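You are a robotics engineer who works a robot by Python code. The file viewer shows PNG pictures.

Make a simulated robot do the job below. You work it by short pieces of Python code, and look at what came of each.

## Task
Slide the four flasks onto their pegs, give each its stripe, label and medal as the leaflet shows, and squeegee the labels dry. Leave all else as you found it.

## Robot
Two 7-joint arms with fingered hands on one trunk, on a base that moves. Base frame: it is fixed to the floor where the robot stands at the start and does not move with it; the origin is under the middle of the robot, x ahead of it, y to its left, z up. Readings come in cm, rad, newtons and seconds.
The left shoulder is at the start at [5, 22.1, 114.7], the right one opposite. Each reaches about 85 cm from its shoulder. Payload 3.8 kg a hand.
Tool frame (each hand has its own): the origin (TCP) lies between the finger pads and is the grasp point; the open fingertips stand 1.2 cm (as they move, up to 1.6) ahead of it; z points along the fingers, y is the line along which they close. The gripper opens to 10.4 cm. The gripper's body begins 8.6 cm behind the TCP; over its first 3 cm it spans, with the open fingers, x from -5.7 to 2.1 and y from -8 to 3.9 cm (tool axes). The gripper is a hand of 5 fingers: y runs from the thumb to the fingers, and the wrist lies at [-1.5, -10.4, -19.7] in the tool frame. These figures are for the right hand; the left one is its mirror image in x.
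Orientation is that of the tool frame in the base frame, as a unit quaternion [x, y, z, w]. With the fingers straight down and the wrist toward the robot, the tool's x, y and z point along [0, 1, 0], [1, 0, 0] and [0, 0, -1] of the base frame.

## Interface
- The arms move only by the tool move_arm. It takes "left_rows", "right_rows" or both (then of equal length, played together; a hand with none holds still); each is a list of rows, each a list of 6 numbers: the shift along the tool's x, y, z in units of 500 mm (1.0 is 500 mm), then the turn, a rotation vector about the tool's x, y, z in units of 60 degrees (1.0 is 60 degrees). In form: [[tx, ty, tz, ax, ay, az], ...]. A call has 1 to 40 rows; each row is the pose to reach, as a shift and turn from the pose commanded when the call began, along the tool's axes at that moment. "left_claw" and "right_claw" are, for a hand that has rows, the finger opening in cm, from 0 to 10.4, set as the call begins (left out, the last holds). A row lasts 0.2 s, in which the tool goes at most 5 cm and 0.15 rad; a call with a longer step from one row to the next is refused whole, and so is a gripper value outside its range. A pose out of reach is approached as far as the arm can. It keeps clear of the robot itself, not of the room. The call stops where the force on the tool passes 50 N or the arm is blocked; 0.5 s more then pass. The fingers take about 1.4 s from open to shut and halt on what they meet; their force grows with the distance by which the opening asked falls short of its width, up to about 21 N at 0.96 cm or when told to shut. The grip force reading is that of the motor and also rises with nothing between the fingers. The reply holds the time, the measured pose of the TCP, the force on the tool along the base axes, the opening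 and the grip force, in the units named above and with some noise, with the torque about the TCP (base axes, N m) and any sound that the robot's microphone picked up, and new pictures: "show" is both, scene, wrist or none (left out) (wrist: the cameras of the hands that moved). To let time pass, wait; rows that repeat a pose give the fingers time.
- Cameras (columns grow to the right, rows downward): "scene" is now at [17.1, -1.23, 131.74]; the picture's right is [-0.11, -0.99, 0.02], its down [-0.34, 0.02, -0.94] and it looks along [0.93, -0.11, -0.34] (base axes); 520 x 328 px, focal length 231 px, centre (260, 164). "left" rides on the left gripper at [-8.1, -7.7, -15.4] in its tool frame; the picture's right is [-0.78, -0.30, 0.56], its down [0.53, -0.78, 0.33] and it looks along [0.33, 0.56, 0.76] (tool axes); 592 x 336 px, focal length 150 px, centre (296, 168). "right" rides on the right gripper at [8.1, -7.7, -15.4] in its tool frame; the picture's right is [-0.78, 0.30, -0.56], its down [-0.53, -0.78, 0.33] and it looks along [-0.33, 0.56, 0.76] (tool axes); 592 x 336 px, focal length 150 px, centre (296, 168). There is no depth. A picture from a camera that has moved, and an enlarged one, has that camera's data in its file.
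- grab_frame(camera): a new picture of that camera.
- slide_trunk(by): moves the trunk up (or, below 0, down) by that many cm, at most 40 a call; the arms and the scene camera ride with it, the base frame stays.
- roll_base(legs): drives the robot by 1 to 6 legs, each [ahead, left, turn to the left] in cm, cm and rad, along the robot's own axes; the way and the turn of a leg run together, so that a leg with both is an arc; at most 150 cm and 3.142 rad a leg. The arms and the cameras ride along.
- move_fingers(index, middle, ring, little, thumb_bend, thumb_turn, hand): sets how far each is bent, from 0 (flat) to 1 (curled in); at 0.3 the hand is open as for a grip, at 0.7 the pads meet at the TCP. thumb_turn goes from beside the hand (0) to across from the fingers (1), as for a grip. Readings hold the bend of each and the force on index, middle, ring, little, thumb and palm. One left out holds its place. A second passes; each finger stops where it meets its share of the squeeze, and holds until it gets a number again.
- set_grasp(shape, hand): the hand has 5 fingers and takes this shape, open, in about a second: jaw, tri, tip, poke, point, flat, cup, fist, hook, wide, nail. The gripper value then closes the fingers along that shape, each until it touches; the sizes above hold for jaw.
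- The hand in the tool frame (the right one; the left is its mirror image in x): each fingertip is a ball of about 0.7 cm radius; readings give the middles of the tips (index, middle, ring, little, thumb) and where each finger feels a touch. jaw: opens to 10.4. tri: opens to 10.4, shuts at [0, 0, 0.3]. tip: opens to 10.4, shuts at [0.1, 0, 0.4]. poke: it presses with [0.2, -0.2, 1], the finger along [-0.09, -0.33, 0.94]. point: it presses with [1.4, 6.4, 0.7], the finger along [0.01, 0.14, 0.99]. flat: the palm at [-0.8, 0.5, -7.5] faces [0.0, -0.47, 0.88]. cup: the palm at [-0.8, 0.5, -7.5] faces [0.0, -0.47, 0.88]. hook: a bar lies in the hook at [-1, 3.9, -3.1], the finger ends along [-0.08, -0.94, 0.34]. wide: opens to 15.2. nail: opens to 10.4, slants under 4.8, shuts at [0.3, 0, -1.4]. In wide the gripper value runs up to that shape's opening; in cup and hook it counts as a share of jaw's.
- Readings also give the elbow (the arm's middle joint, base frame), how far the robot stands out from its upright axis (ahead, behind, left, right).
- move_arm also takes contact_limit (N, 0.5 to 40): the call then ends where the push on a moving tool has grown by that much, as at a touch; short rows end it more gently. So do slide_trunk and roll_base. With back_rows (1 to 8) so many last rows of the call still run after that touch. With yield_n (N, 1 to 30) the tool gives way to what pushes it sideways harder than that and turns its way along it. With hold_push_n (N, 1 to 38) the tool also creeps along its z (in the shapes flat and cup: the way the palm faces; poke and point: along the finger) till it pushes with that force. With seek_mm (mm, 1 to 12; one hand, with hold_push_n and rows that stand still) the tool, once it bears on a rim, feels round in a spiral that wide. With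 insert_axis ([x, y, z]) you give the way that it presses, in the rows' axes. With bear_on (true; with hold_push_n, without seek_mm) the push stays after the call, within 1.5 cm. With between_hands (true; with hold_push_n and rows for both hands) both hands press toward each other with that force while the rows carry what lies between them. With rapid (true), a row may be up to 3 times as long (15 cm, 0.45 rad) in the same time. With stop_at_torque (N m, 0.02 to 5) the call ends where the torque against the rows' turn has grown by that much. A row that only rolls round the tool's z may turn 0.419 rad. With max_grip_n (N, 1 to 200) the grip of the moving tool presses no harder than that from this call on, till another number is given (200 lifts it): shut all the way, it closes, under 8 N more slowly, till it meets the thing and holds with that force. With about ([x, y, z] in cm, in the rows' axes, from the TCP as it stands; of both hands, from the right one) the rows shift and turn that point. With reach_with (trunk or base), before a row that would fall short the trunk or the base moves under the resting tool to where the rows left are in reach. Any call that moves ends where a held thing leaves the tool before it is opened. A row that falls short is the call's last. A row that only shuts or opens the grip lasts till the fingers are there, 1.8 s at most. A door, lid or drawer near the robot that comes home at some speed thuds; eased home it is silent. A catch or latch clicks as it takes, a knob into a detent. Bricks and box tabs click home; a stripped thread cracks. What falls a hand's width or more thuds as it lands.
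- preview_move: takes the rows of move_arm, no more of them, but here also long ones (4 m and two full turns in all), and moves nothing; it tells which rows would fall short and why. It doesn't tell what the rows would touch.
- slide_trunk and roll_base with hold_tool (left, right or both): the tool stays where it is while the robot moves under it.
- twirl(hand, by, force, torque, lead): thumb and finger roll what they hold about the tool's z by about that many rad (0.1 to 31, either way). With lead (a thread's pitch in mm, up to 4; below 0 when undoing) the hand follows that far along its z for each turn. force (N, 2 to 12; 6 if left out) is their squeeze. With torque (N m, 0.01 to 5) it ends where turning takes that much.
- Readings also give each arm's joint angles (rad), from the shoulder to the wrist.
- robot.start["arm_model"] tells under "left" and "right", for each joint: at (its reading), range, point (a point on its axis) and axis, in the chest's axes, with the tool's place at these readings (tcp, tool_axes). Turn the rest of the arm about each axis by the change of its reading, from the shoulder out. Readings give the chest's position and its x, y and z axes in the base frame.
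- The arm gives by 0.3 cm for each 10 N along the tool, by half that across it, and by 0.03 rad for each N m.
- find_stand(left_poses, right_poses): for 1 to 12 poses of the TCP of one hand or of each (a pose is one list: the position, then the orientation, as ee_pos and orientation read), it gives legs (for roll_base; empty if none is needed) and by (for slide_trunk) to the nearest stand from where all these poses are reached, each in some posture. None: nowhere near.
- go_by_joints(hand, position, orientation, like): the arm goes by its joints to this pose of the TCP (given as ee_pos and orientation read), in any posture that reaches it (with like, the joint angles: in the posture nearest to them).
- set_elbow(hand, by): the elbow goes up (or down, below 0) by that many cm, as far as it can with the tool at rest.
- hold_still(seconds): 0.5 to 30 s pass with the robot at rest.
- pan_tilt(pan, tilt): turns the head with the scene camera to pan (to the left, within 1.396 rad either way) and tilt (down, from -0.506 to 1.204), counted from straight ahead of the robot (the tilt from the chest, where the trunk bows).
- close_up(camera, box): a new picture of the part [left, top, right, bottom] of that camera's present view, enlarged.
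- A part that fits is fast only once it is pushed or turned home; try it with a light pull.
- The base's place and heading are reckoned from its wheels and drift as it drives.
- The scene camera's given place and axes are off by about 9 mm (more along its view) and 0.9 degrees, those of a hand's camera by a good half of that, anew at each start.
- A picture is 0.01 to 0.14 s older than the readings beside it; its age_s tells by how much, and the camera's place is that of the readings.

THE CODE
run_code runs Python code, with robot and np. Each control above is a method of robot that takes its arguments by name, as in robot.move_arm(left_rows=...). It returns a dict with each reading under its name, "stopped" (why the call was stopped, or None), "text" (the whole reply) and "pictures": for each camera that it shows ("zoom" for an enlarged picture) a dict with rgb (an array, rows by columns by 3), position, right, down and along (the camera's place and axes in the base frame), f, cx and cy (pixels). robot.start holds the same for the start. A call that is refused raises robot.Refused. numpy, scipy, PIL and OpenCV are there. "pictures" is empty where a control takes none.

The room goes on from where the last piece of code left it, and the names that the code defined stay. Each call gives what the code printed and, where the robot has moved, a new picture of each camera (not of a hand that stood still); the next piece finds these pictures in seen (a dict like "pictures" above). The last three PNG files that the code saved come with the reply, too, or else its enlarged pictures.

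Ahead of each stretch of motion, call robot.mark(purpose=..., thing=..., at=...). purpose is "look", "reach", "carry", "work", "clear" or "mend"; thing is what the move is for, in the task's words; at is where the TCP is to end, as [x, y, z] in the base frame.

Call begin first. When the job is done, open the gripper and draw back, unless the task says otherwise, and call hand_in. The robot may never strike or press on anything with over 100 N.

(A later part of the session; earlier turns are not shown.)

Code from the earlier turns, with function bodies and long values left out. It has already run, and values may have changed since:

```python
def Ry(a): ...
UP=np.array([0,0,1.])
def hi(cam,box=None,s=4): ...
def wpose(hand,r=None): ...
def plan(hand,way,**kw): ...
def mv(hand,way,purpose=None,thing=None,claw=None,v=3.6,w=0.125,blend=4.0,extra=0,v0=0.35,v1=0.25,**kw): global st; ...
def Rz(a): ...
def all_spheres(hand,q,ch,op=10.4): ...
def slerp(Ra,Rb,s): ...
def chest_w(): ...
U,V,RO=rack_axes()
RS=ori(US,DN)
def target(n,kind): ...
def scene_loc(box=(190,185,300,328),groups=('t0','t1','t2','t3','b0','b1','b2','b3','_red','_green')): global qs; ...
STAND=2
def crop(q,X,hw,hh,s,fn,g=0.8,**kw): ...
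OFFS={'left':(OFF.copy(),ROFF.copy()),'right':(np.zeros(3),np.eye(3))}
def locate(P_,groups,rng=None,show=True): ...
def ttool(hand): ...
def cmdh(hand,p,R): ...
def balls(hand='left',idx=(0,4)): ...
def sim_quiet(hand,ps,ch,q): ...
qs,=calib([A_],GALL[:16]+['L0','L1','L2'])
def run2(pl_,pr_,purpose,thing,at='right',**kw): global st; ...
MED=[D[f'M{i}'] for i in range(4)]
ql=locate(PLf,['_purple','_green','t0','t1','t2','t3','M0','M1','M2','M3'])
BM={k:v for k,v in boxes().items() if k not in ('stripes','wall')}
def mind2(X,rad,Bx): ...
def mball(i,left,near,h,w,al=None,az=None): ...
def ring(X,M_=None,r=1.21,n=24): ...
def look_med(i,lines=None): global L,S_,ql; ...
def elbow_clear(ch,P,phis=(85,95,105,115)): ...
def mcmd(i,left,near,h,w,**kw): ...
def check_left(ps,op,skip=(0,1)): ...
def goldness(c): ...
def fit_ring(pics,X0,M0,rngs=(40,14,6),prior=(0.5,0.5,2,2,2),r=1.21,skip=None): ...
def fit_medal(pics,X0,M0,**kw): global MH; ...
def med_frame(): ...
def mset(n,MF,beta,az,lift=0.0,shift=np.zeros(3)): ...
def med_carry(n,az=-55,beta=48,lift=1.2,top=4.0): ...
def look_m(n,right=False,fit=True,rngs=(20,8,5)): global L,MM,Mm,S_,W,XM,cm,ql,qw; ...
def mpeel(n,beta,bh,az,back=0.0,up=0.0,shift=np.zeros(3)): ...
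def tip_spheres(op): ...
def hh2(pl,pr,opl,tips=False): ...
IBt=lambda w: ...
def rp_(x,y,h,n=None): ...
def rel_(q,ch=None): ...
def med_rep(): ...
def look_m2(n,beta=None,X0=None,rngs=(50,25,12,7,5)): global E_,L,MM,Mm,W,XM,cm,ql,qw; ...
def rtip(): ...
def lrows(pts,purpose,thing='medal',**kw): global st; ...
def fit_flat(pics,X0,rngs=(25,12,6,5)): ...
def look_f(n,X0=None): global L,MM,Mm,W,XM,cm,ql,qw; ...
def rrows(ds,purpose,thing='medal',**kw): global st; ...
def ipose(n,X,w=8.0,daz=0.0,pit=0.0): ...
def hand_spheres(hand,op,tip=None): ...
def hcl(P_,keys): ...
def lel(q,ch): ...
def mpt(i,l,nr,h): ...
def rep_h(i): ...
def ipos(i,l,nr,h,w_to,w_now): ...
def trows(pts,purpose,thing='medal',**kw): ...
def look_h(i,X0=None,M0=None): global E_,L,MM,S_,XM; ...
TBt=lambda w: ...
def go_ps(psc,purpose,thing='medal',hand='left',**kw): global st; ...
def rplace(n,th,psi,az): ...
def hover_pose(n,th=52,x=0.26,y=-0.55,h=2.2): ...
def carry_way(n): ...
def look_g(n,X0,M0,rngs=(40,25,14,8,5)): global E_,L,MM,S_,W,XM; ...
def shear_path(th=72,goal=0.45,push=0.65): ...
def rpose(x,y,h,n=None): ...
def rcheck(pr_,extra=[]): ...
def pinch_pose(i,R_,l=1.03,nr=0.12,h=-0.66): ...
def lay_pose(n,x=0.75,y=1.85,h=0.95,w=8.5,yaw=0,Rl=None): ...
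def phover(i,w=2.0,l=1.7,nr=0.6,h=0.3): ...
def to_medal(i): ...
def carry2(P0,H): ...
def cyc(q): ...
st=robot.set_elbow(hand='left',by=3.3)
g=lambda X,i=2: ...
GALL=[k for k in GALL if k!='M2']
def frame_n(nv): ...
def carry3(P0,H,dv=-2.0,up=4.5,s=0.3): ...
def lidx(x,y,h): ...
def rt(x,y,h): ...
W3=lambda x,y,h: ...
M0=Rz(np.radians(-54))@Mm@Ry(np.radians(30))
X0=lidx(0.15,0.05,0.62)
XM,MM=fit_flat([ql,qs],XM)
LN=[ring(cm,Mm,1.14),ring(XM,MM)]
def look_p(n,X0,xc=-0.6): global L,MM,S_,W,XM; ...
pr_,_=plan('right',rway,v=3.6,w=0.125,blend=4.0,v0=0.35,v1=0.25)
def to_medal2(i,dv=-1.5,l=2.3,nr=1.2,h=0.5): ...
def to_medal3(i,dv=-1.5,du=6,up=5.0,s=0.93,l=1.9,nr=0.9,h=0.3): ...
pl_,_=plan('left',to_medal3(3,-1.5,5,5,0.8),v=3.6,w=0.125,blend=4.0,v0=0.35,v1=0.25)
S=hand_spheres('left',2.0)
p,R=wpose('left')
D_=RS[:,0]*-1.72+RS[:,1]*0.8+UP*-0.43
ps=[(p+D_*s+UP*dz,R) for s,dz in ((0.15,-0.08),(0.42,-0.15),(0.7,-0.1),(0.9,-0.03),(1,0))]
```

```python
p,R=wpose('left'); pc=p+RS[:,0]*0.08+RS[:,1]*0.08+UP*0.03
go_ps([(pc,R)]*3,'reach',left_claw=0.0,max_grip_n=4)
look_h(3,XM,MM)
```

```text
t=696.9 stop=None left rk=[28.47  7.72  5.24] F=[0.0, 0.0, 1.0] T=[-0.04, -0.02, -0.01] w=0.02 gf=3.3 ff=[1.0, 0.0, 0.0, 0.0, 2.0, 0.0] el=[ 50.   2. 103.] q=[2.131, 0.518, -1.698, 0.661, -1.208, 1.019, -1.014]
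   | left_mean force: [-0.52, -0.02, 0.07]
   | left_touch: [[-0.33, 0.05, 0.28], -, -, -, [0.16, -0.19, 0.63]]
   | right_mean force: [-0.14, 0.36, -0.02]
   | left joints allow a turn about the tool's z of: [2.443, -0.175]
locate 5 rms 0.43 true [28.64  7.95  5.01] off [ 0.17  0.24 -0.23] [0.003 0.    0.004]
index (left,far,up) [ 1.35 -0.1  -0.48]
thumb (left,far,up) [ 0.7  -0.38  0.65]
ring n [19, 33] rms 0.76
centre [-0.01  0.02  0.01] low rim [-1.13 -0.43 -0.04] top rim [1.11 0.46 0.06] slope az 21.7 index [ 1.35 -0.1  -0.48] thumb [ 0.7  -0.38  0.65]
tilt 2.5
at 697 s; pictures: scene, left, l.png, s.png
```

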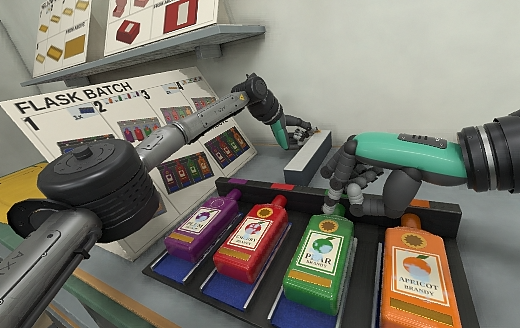

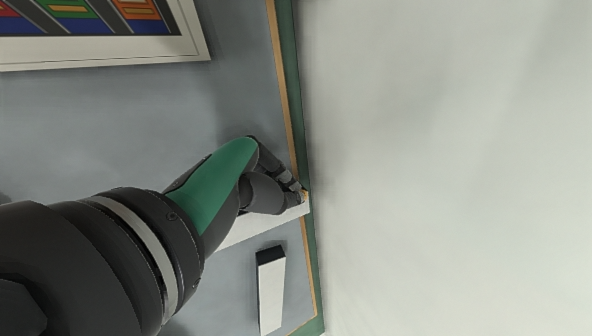

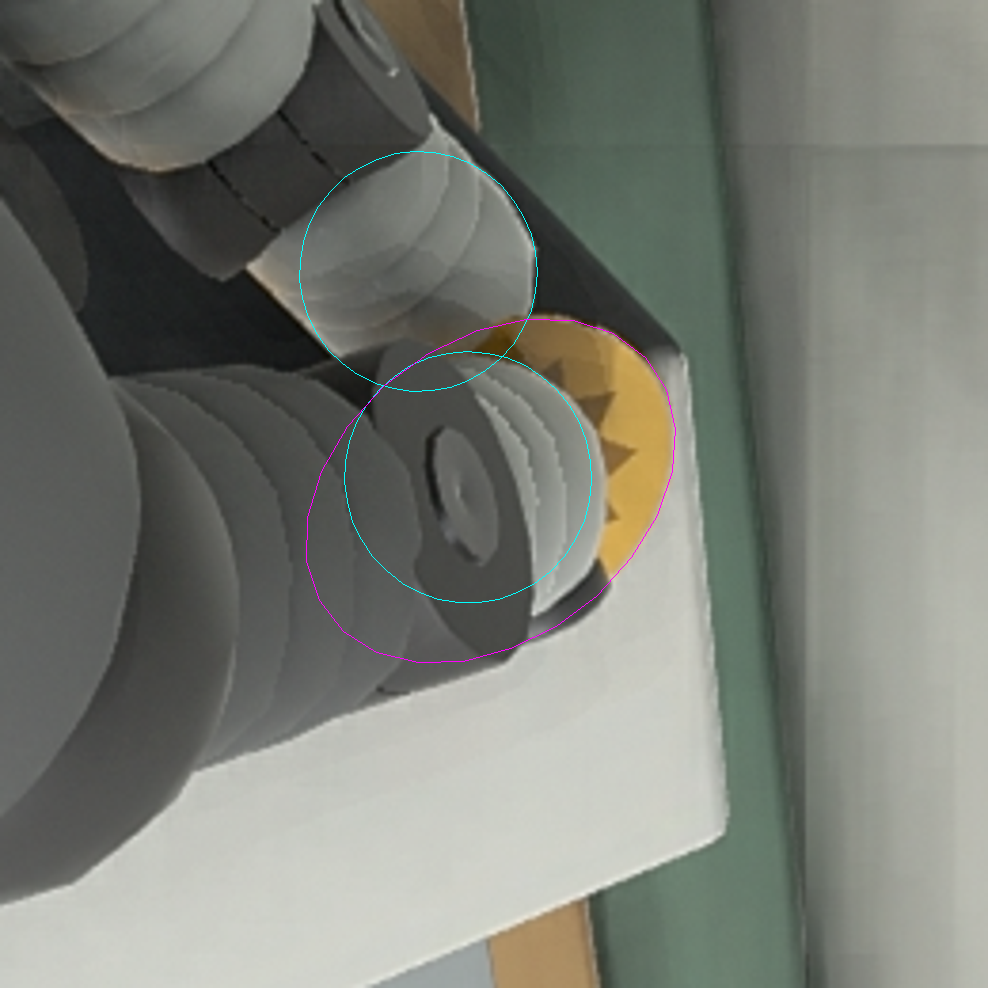

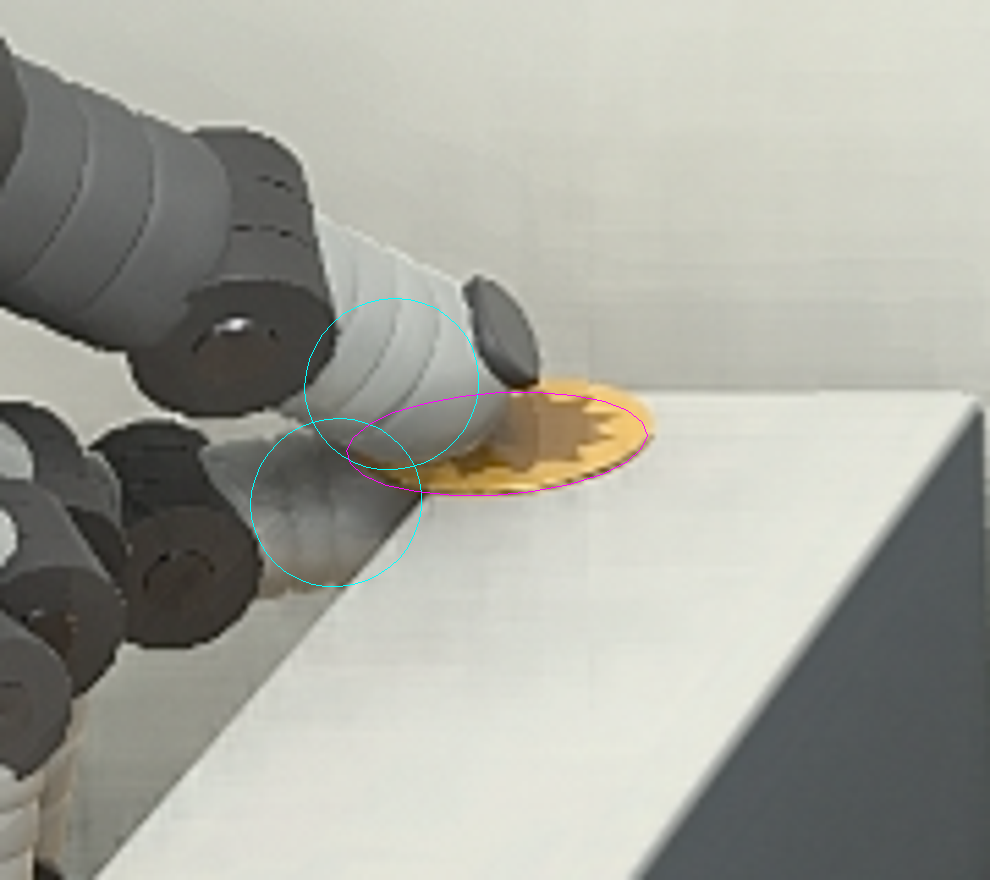

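```python
p,R=wpose('left')
ps=[(p+UP*a+RS[:,0]*b,R) for a,b in ((0.25,-0.03),(0.65,-0.08),(1.15,-0.1),(1.5,-0.1))]
go_ps(ps,'carry')
ql=locate(dict(hi('left',[120,20,480,300],6),stand=STAND),['t0','t1','t2','t3','_purple','_red']); scene_loc((150,100,420,280),GALL[:12])
M0=frame_n(RS@np.array([0.51,0.3,0.81])); X0=MED[3]+RS[:,0]*-0.1+UP*1.35
XM,MM=fit_medal([ql,qs],X0,M0,rngs=(22,14,8,5)); print(g(XM,3),(RS.T@MM[:,2]).round(2))
LN=[ring(XM,MM)]; L=crop(ql,XM,130,130,3.8,'l.png',lines=LN,balls=balls()); S_=crop(qs,XM,90,80,5.5,'s.png',lines=LN,balls=balls())
```

```text
t=698.1 stop=None left rk=[28.51  7.62  6.69] F=[0.0, -0.6, 0.4] T=[0.05, 0.03, 0.04] w=0.02 gf=2.7 ff=[2.1, 0.0, 0.0, 0.0, 2.0, 0.0] el=[ 49.   1. 104.] q=[2.152, 0.501, -1.689, 0.628, -1.206, 1.051, -1.021]
   | left_touch: [[-0.09, -0.04, 0.27], -, -, -, [0.04, 0.01, 0.4]]
   | left joints allow a turn about the tool's z of: [2.443, -0.175]
Traceback (most recent call last):
  File "code499", line 4, in <module>
    ql=locate(dict(hi('left',[120,20,480,300],6),stand=STAND),['t0','t1','t2','t3','_purple','_red']); scene_loc((150,100,420,280),GALL[:12])
  File "code185", line 7, in locate
    q=_locate(P_,groups,rng,show)
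  File "code5", line 10, in proj
    d=np.array(X,float)-np.array(p['position'])
      ~~~~~~~~~~~~~~~~~^~~~~~~~~~~~~~~~~~~~~~~~
ValueError: operands could not be broadcast together with shapes (0,) (3,)
at 698 s; pictures: scene, left, 9870_zoom.png, 9871_zoom.png, 9872_zoom.png
```

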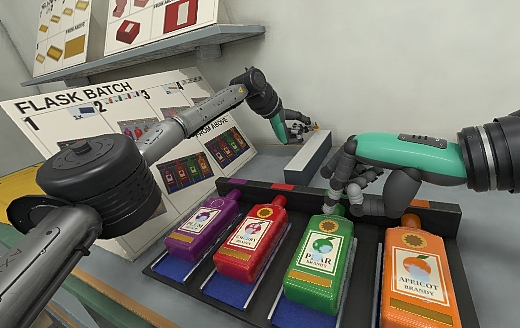

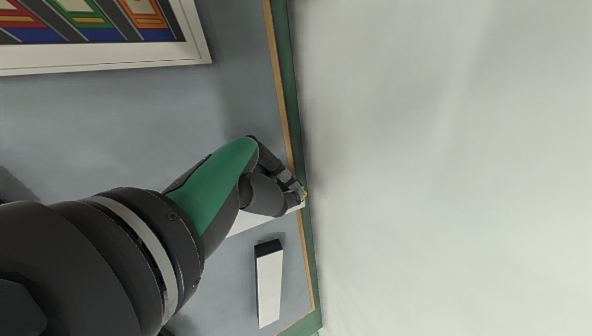

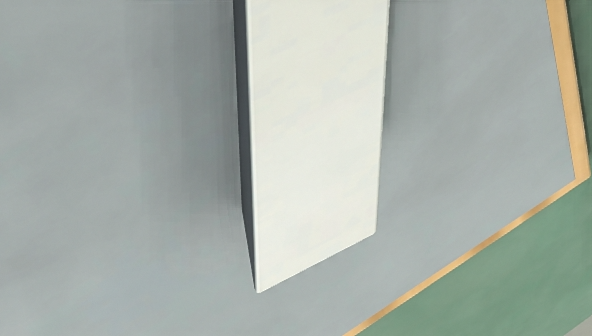

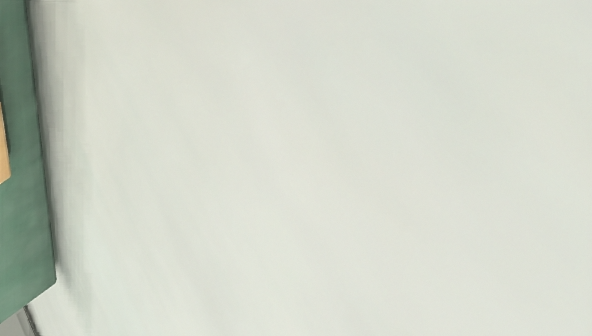

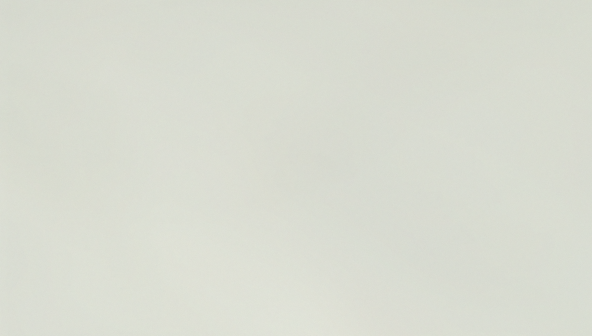

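```python
MG=[]; GALL=[k for k in GALL if k!='M3']
scene_loc((150,100,420,280),GALL[:12])
M0=frame_n(RS@np.array([0.51,0.3,0.81])); X0=MED[3]+RS[:,0]*-0.1+UP*1.35
XM,MM=fit_medal([qs],X0,M0,rngs=(22,14,8,5)); print(g(XM,3),(RS.T@MM[:,2]).round(2))
LN=[ring(XM,MM)]; S_=crop(qs,XM,90,80,5.5,'s.png',lines=LN,balls=balls())
z_=robot.close_up(camera='left',box=[270,160,340,230]); 
from PIL import Image
Image.fromarray(z_['pictures']['zoom']['rgb']).save('l.png')
```

```text
ring n [37] rms 0.63
centre in tool [-0.72  0.43  1.94] normal in tool [-0.08   0.976  0.202] tilt 28.8 ball in medal frame [ 0.97 -1.44 -0.51]
[0.51 1.41 0.84] [0.37 0.31 0.88]
at 698 s; pictures: s.png, l.png
```

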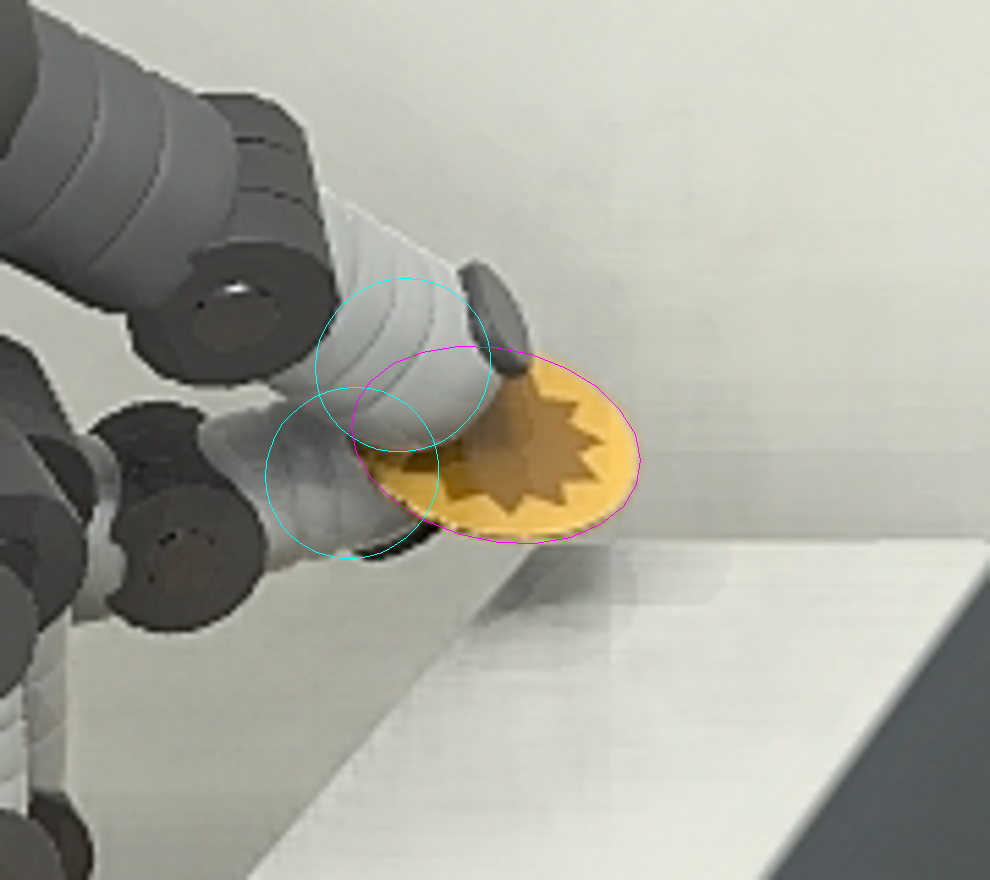

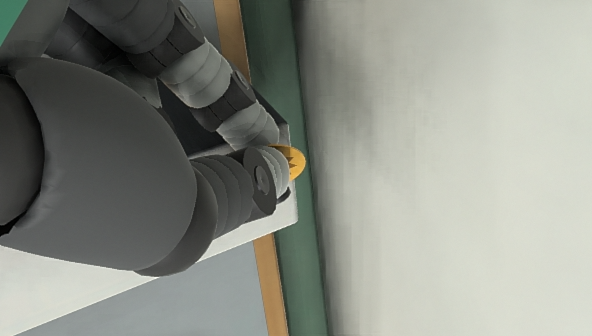

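```python
nn=np.array([-0.08,0.976,0.2]); xx=np.array([0,0.2,-0.976]); MH=(np.stack([xx,np.cross(nn,xx),nn],1),np.array([0.1,-0.3,1.3]))
Mm,cm=target('purple','m')
for yaw in (0,-10,10):
    H=cmdh('left',*lay_pose('purple',x=0.8,y=1.2,h=2.9,w=8.5,yaw=yaw)); H2=cmdh('left',*lay_pose('purple',x=1.2,y=1.3,h=0.8,w=8.5,yaw=yaw))
    p,R=wpose('left')
    way=[(p+UP*1.8-U*1.2,slerp(R,H[1],0.04),1.2),(p+UP*4.0-U*8-V*1.5,slerp(R,H[1],0.22),3.5),(H[0]+UP*1.8+U*4-V*1.0,slerp(R,H[1],0.9),2.5),H]
    ps,rows=plan('left',way,v=3.6,w=0.125,blend=4.0,v0=0.35,v1=0.25)
    Q,m,E=sim_quiet('left',ps+[H2],chest_w(),np.array(st['left_joint angles'])); S=hand_spheres('left',0.1)[2:]
    print(yaw,len(ps),[mind2(*[x[-6:] for x in all_spheres('left',q,chest_w(),0.1)],BM)[0] for q in Q],[mind2(p+S[:,:3]@R.T,S[:,3],BM)[:2] for p,R in ps],m.round(2),round(E,2),Q[-1].round(2),lel(Q[-1],chest_w()))
    S=tip_spheres(8.5)[1:]; print('   lay',mind2(H2[0]+S[:,:3]@H2[1].T,S[:,3],BM))
Lfin=lay_pose('purple',x=1.2,y=1.3,h=0.8,w=8.5)
for RAL,RAZ,RRO in ((52,-8,18),(52,-8,5),(52,-12,10),(55,-5,5),(50,-5,5),(48,-8,10)):
    way=[rpose(-5,-0.3,3.5)+(3,),rpose(0.1,0.1,1.5)]
    pr_,_=plan('right',way,v=3.6,w=0.125,blend=4.0,v0=0.35,v1=0.25)
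    print((RAL,RAZ,RRO),len(pr_),[hh2(Lfin,rt(*a),8.5)[0] for a in ((0.3,0.3,1.2),(0.3,0.3,0.2))],end=' '); rcheck(pr_,[rpose(0.3,0.3,-0.5),rpose(2.5,0,0)])
RAL,RAZ,RRO=52,-8,18
```

```text
0 15 [5.1, 3.8, 2.8, 2.3, 2.4, 3.1, 3.1, 3.4, 4.1, 4.3, 4.5, 5.2, 5.9, 6.6, 7.1, 6.4] [(1.8, 'holder'), (2.6, 'holder'), (2.3, 'shelf'), (2.1, 'shelf'), (2.0, 'shelf'), (2.2, 'shelf'), (3.5, 'shelf'), (4.9, 'rackwall'), (4.2, 'rackwall'), (4.5, 'rackwall'), (5.1, 'rackwall'), (5.9, 'rackwall'), (5.5, 'purple'), (4.7, 'purple'), (4.2, 'purple')] [0.4  0.93 0.85 0.47 1.49 0.39 1.  ] 0.0 [ 2.54  1.51 -1.65  2.04 -1.37  1.58 -2.  ] [ 26.7  18.5 100.5]
   lay (1.3, 'purple', 0)
-10 16 [5.1, 3.8, 2.7, 2.2, 2.1, 2.6, 2.7, 2.6, 3.1, 3.7, 3.4, 3.6, 4.3, 4.9, 5.6, 6.1, 5.1] [(1.8, 'holder'), (2.6, 'holder'), (2.4, 'shelf'), (2.0, 'shelf'), (1.9, 'shelf'), (1.8, 'shelf'), (2.5, 'shelf'), (4.1, 'shelf'), (4.8, 'rackwall'), (4.3, 'rackwall'), (4.5, 'rackwall'), (5.1, 'rackwall'), (5.8, 'rackwall'), (5.4, 'purple'), (4.7, 'purple'), (4.2, 'purple')] [0.45 0.93 0.87 0.54 1.55 0.4  0.79] 0.0 [ 2.49  1.5  -1.62  1.97 -1.31  1.57 -2.22] [ 27.   18.5 100.6]
   lay (1.3, 'purple', 0)
10 14 [5.2, 3.8, 2.8, 2.5, 2.8, 3.7, 3.7, 4.3, 5.2, 5.4, 6.1, 6.8, 7.4, 7.9, 7.7] [(1.8, 'holder'), (2.6, 'holder'), (2.3, 'shelf'), (2.1, 'shelf'), (2.2, 'shelf'), (2.9, 'shelf'), (4.8, 'shelf'), (4.1, 'rackwall'), (4.4, 'rackwall'), (5.0, 'rackwall'), (5.9, 'rackwall'), (5.5, 'purple'), (4.7, 'purple'), (4.2, 'purple')] [0.36 0.93 0.84 0.42 1.43 0.37 1.22] 0.0 [ 2.58  1.51 -1.68  2.1  -1.44  1.6  -1.79] [ 26.7  18.5 100.6]
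   lay (1.2, 'purple', 0)
(52, -8, 18) 8 [0.83, 0.98] [ 2.1  -0.04 -1.66  1.25 -0.62  0.34  2.55] 0.36 [ 51.6 -50.4 102.8] (5.1, 'orange', 5) hand (1.4, 'purple', 0) 0.0
(52, -8, 5) 8 [0.63, 1.0] [ 1.98 -0.09 -1.51  1.11 -0.61  0.57  2.22] 0.31 [ 51.7 -49.   99.8] (4.2, 'orange', 4) hand (1.4, 'purple', 0) 0.0
(52, -12, 10) 8 [0.58, 0.94] [ 1.98 -0.1  -1.51  1.08 -0.59  0.6   2.25] 0.3 [ 51.6 -48.6  99.8] (4.2, 'orange', 4) hand (1.4, 'purple', 0) 0.0
(55, -5, 5) 8 [0.49, 0.9] [ 2.06 -0.08 -1.58  1.15 -0.64  0.51  2.34] 0.32 [ 51.5 -49.2 101.8] (5.6, 'orange', 5) hand (1.4, 'purple', 0) 0.0
(50, -5, 5) 8 [0.84, 1.06] [ 1.98 -0.05 -1.53  1.19 -0.64  0.46  2.26] 0.35 [ 51.9 -50.1  99.6] (3.6, 'orange', 5) hand (1.4, 'purple', 0) 0.0
(48, -8, 10) 8 [0.93, 1.13] [ 1.95 -0.04 -1.51  1.19 -0.61  0.45  2.28] 0.36 [ 52.  -50.3  98.8] (2.9, 'orange', 5) hand (1.4, 'purple', 0) 0.0
at 698 s; pictures: none, as the robot has not moved
```

```python
H=cmdh('left',*lay_pose('purple',x=0.8,y=1.2,h=2.9,w=8.5)); p,R=wpose('left')
way=[(p+UP*1.8-U*1.2,slerp(R,H[1],0.04),1.2),(p+UP*4.0-U*8-V*1.8,slerp(R,H[1],0.22),3.5),(H[0]+UP*1.8+U*4-V*1.0,slerp(R,H[1],0.9),2.5),H]
mv('left',way,'carry','medal')
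print(st['left_elbow'],lel(np.array(st['left_joint angles']),chest_w()))
look_m('purple',right=True,fit=True,rngs=(30,18,10,6,5))
```

```text
t=701.6 stop=None left rk=[-9.05 13.13  9.19] F=[0.2, -0.2, 0.4] T=[0.02, 0.0, 0.01] w=0.02 gf=2.9 ff=[2.5, 0.0, 0.1, 0.0, 2.5, 0.0] el=[ 28.  19. 102.] q=[2.534, 1.477, -1.604, 2.023, -1.356, 1.606, -1.979]
   | left_touch: [[-0.13, -0.08, 0.31], -, -, -, [-0.11, -0.01, 0.46]]
   | left joints allow a turn about the tool's z of: [0.873, -1.222]
   rows 15 err [-0.02 -0.19 -0.16] [ 0.002 -0.003  0.003]
[20.17, 26.78, 101.62] [ 27.2  18.4 101.5]
locate 86 rms 0.71 true [-8.82 12.98  9.1 ] off [ 0.23 -0.15 -0.09] [ 0.009 -0.007 -0.001]
locate 70 rms 0.64 true [-6.41 -5.4   7.52] off [ 0.   -0.28  0.07] [ 0.002 -0.003 -0.   ]
ring n [18, 35, 33] rms 0.44
centre in tool [ 0.3  -0.29  1.03] normal in tool [-0.053  0.989  0.132] tilt 65.4 ball in medal frame [0.81 0.27 0.51]
low rim (left,far,up) [-1.79 -3.88  2.73] -> flat centre [-1.47 -2.71]
index (left,far,up) [-1.35 -2.63  4.39]
thumb (left,far,up) [-1.57 -3.39  4.72]
at 702 s; pictures: scene, left, l.png, s.png, w.png
```

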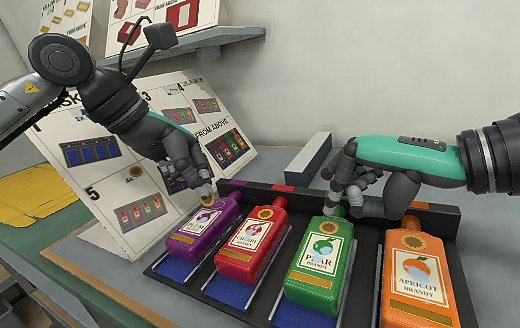

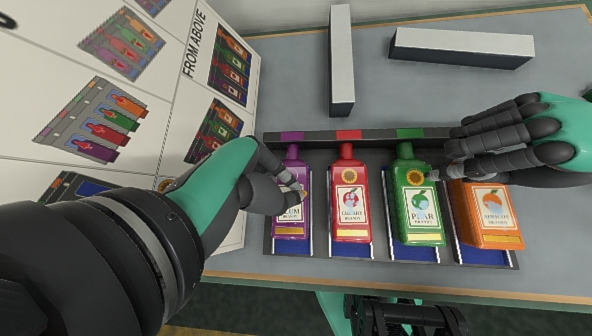

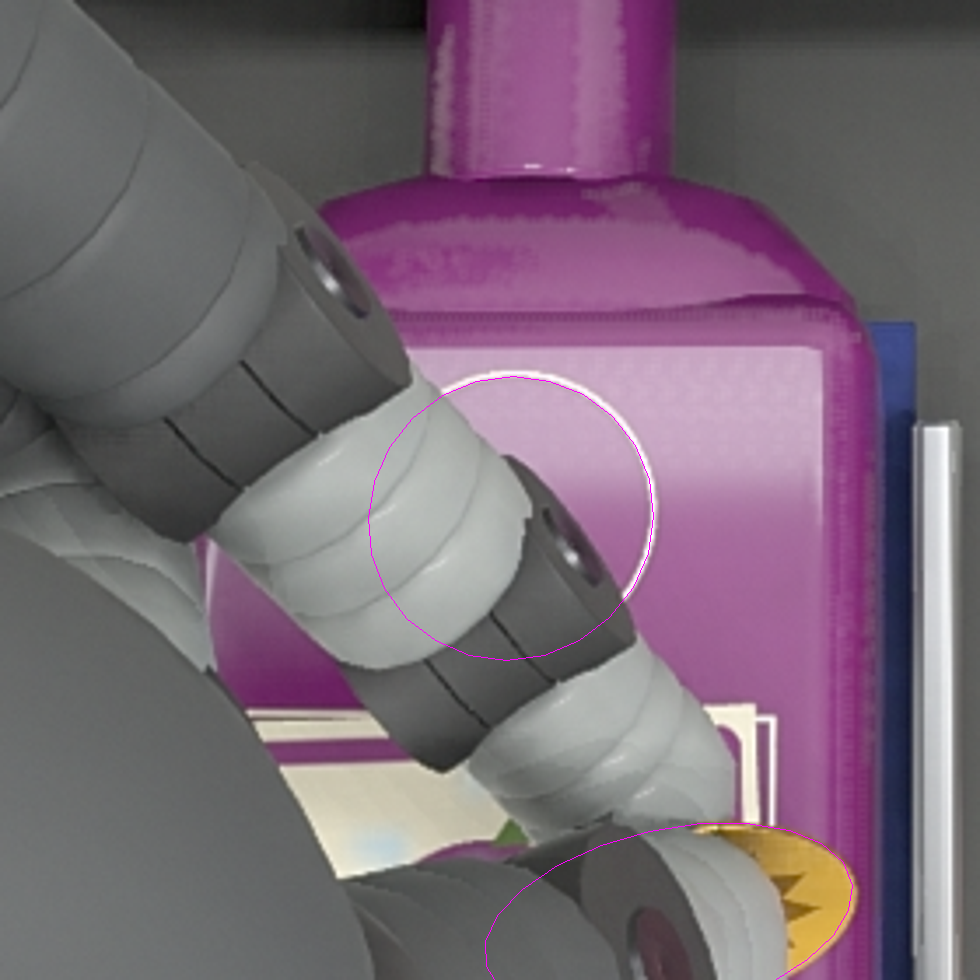

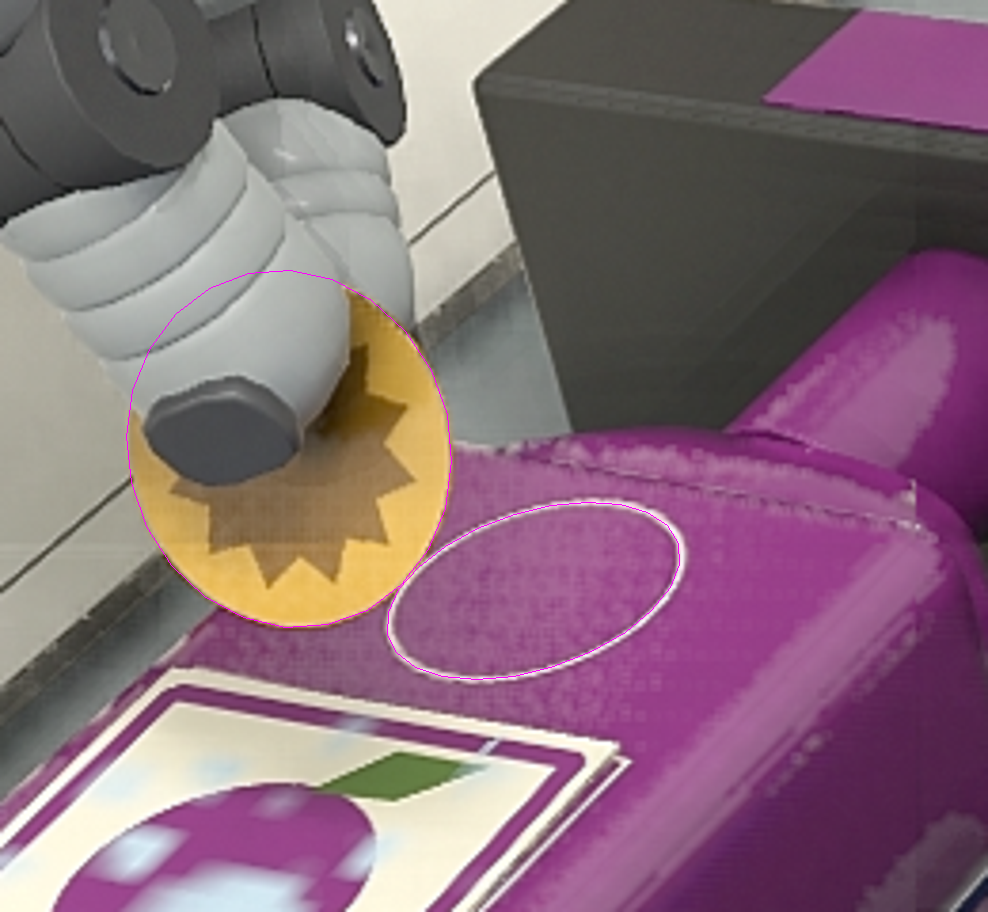

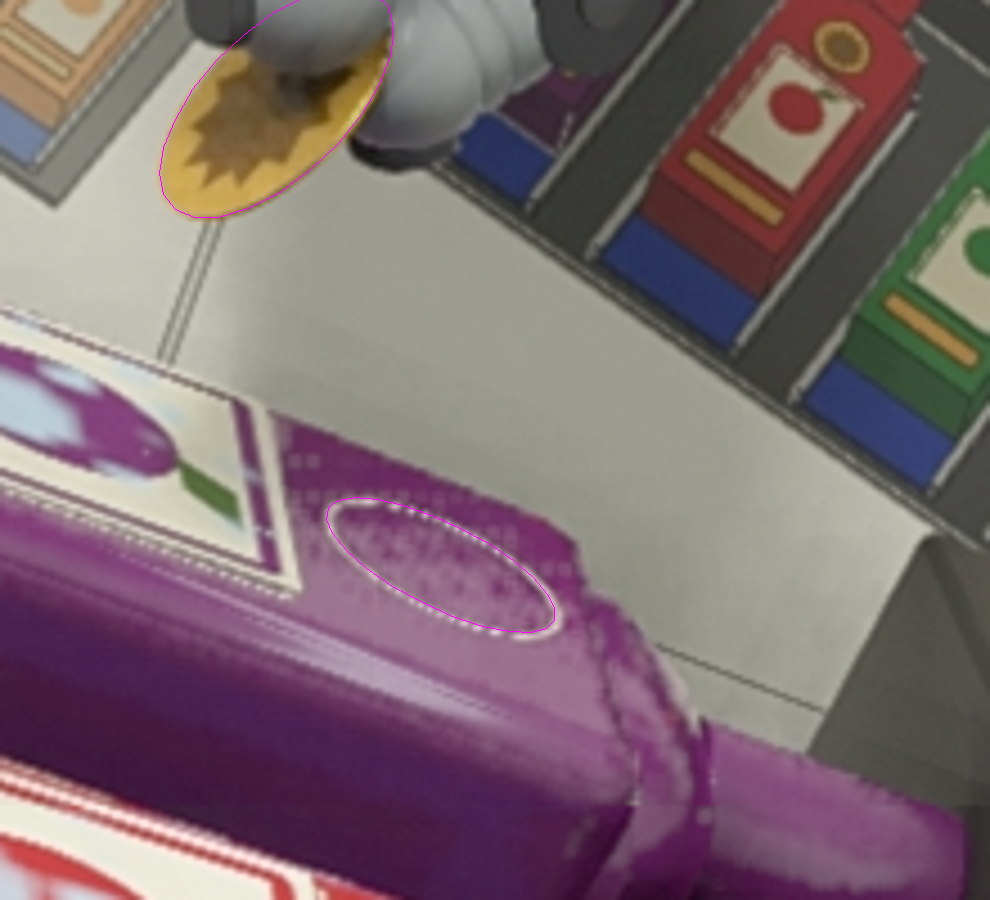

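```python
I0=balls()[0][0]; p,R=wpose('left'); D_=lidx(0.8,0.75,2.3)-I0
ps=[(p+D_*s+UP*dz,R) for s,dz in ((0.12,0.08),(0.38,0.2),(0.68,0.2),(0.9,0.08),(1,0))]
S=tip_spheres(0.1)[1:]; print(mind2(ps[-1][0]+S[:,:3]@R.T,S[:,3],BM))
go_ps(ps,'carry')
p,R=wpose('left'); dtip=np.array([0,4.25,0.0])
ps=[(p-R@dtip*s+UP*dz,R) for s,dz in ((0.17,0.05),(0.35,0.1),(0.53,0.1),(0.71,0.1),(0.88,0.05),(1,0))]
go_ps(ps,'carry',left_claw=8.5,max_grip_n=200)
M0=Rz(np.radians(-55))@Mm@Ry(np.radians(70)); X0=lidx(0.35,0.25,1.5)
look_g('purple',X0,M0,rngs=(50,25,14,8,5)); print(st['left_fingertips'][0])
```

```text
(2.0, 'purple', 13)
t=703.0 stop=None left rk=[-5.63 15.3   7.11] F=[0.9, 0.3, 0.3] T=[0.0, 0.0, 0.01] w=0.02 gf=3.5 ff=[2.6, 0.1, 0.0, 0.0, 2.6, 0.0] el=[ 29.  18. 101.] q=[2.463, 1.447, -1.634, 1.911, -1.398, 1.536, -2.077]
   | left_touch: [[-0.11, 0.02, 0.3], -, -, -, [-0.09, 0.01, 0.39]]
   | left joints allow a turn about the tool's z of: [0.698, -1.571]
t=704.6 stop=None left rk=[-9.32 13.99  8.45] F=[-0.1, -0.7, -0.2] T=[-0.01, -0.01, 0.01] w=8.21 gf=0.0 ff=[0.3, 0.0, 0.0, 0.0, 0.1, 0.1] el=[ 27.  19. 101.] q=[2.494, 1.511, -1.574, 2.035, -1.365, 1.606, -2.0]
   | left_touch: [[-0.2, 5.64, -0.03], -, -, -, -]
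   | left joints allow a turn about the tool's z of: [0.873, -1.222]
locate 93 rms 0.6 true [-9.19 13.83  8.44] off [ 0.13 -0.16 -0.01] [ 0.006 -0.006 -0.   ]
locate 71 rms 0.67 true [-6.41 -5.41  7.51] off [ 0.01 -0.28  0.07] [ 0.002 -0.002  0.   ]
index (left,far,up) [1.69 2.11 2.31]
thumb (left,far,up) [-2.28 -7.63  5.41]
ring n [48, 48, 48] rms 0.51
centre in tool [0.35 4.22 1.53] normal in tool [ 0.173  0.968 -0.181] tilt 77.3 ball in medal frame [1.54 0.23 2.  ]
low rim (left,far,up) [ 0.41 -0.11  0.07] slope az 54.9 -> flat centre [1.11 0.88]
centre [0.56 0.11 1.25]
[-0.07, 6.3, -0.11]
at 708 s; pictures: scene, left, l.png, s.png, w.png
```

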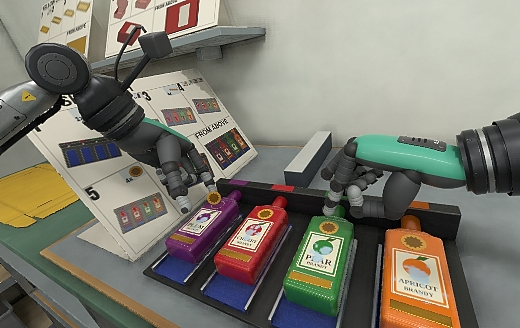

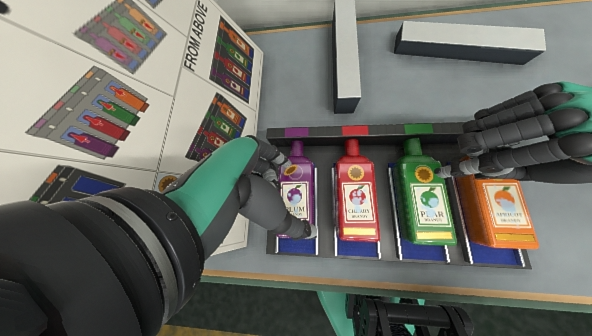

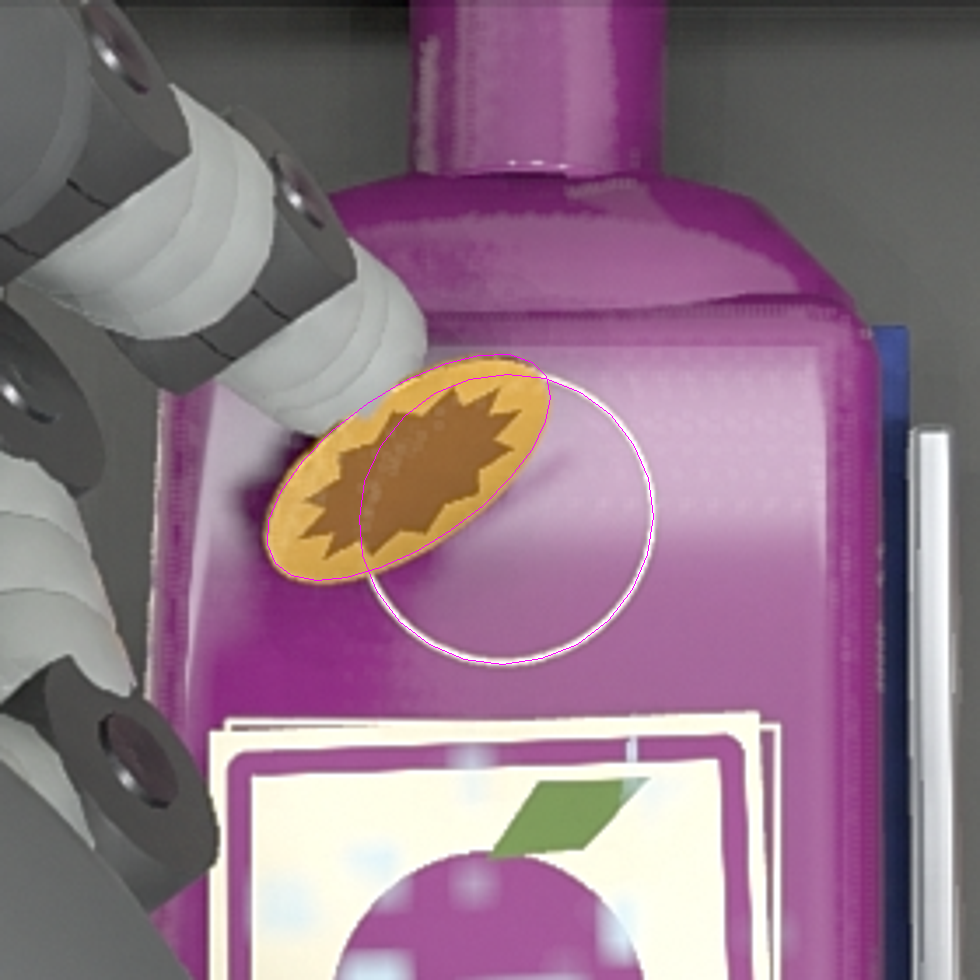

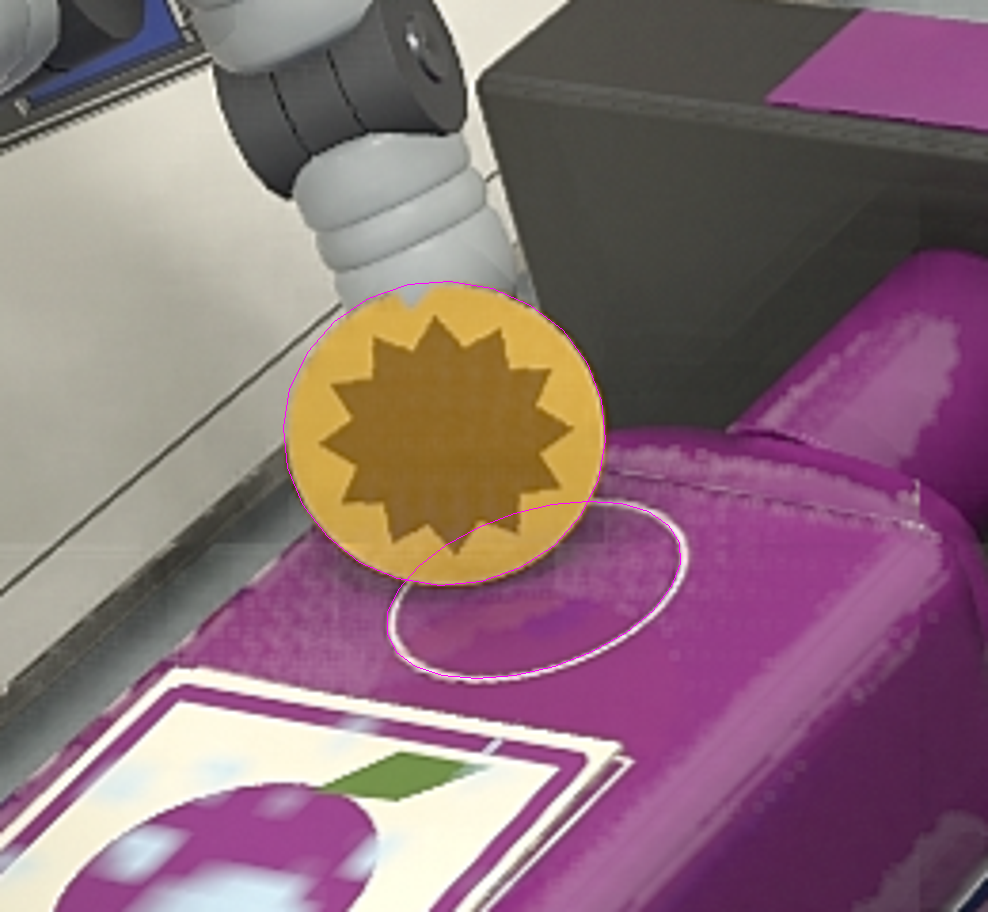

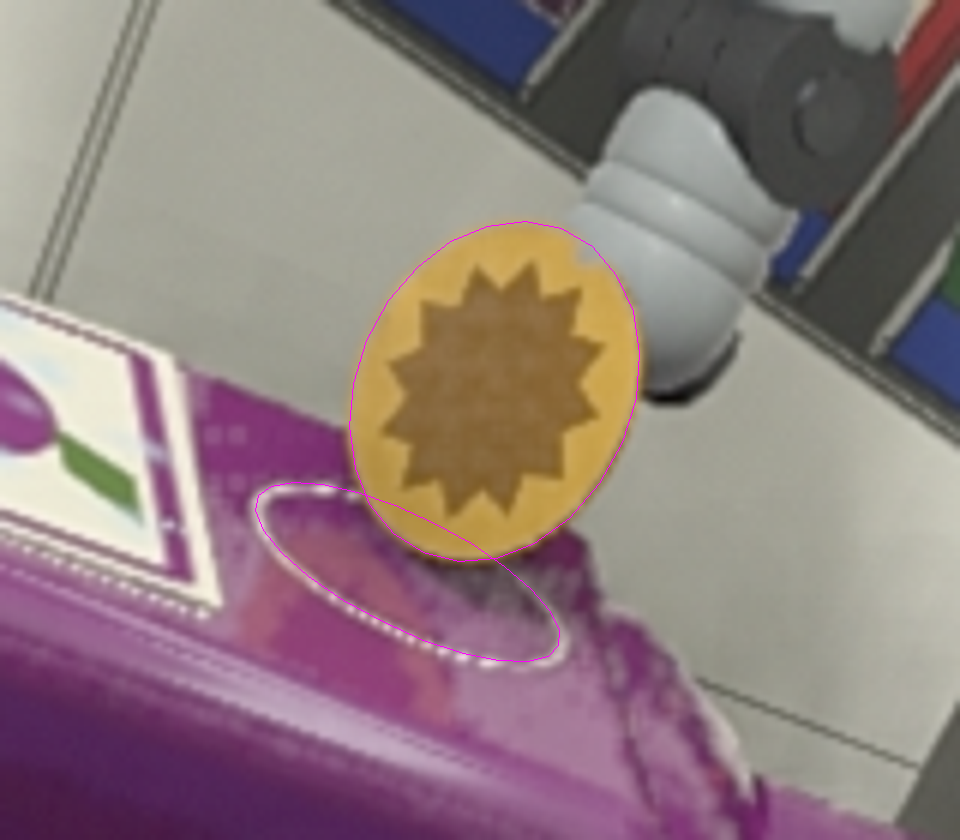

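```python
pL,RL=wpose('left'); pLt,RLt=ttool('left')
dv2=np.array([0.574,0.819]); b0=np.array([-0.96,-0.68])
lp=[(-0.15,-0.1,0.12),(-0.65,-0.46,0.14),(-0.96,-0.68,-0.03)]+[tuple(b0+dv2*d)+(h,) for d,h in ((0.42,-0.24),(0.88,-0.52),(1.25,-0.87),(1.5,-1.17),(1.6,-1.32))]
way=[rpose(-6,-0.4,3.2)+(3,),rpose(-0.15,-0.1,1.15)]
pr_,_=plan('right',way,v=3.2,w=0.125,blend=4.0,v0=0.35,v1=0.25); rcheck(pr_,[rpose(0,0,0.0)]); print(len(pr_))
pr_=[pr_[0]]*0+pr_
print([hh2((pLt+W3(*lp[min(k,len(lp)-1)]),RLt),(a[0]+OFFS['right'][0],a[1]),8.5)[0] for k,a in enumerate(pr_)])
run2([(pL+W3(*a),RL) for a in lp],pr_,'carry','medal',at='left')
M0=Rz(np.radians(-55))@Mm@Ry(np.radians(27)); X0=lidx(0.07,0.1,0.55)
look_g('purple',X0,M0,rngs=(40,25,14,8,5)); print('right tip',(((rtip()-cm)@Mm)*[1,1,-1]).round(2),st['left_fingertips'][0])
```

```text
[ 2.1   0.04 -1.67  1.34 -0.62  0.33  2.55] 0.42 [ 51.7 -52.8 103.2] (5.6, 'orange', 5) hand (1.0, 'purple', 0) 0.0
9
[9.0, 9.0, 9.0, 8.76, 6.9, 4.85, 3.03, 1.8, 1.04]
t=710.4 stop=None left rk=[-8.85 13.96  7.04] F=[0.1, 0.7, -0.3] T=[0.01, 0.0, 0.03] w=8.62 gf=0.0 ff=[0.1, 0.1, 0.0, 0.0, 0.1, 0.1] el=[ 27.  19. 100.] q=[2.456, 1.515, -1.583, 2.042, -1.386, 1.567, -2.007]
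   | left joints allow a turn about the tool's z of: [0.698, -1.745]
   | right joints allow a turn about the tool's z of: [0.698, -0.873]
t=710.4 stop=None right rk=[-6.03 13.89  6.31] F=[0.7, 0.9, 0.5] T=[0.01, -0.03, -0.03] w=0.01 gf=0.1 ff=[0.0, 0.1, 0.0, 0.0, 0.0, 0.0] el=[ 52. -53. 105.] q=[2.145, 0.049, -1.677, 1.349, -0.583, 0.335, 2.552]
   | left joints allow a turn about the tool's z of: [0.698, -1.745]
   | right joints allow a turn about the tool's z of: [0.698, -0.873]
locate 41 rms 0.76 true [-8.55 13.78  6.93] off [ 0.31 -0.18 -0.12] [ 0.007 -0.003 -0.002]
locate 35 rms 0.67 true [-6.04 13.8   6.31] off [-0.01 -0.09 -0.  ] [ 0.001 -0.003 -0.001]
index (left,far,up) [1.04 1.4  0.69]
thumb (left,far,up) [-2.38 -7.14  4.03]
ring n [31, 22, 27] rms 0.39
centre in tool [-0.05  3.2   0.95] normal in tool [0.295 0.795 0.53 ] tilt 33.9 ball in medal frame [ 1.31 -0.08  0.9 ]
low rim (left,far,up) [-0.39 -0.77  0.04] slope az 60.8 -> flat centre [0.2  0.29]
centre [0.1  0.11 0.71]
right tip [-0.31 -0.28  1.78] [0.1, 4.93, 0.44]
at 711 s; pictures: scene, right, left, l.png, s.png, w.png
```

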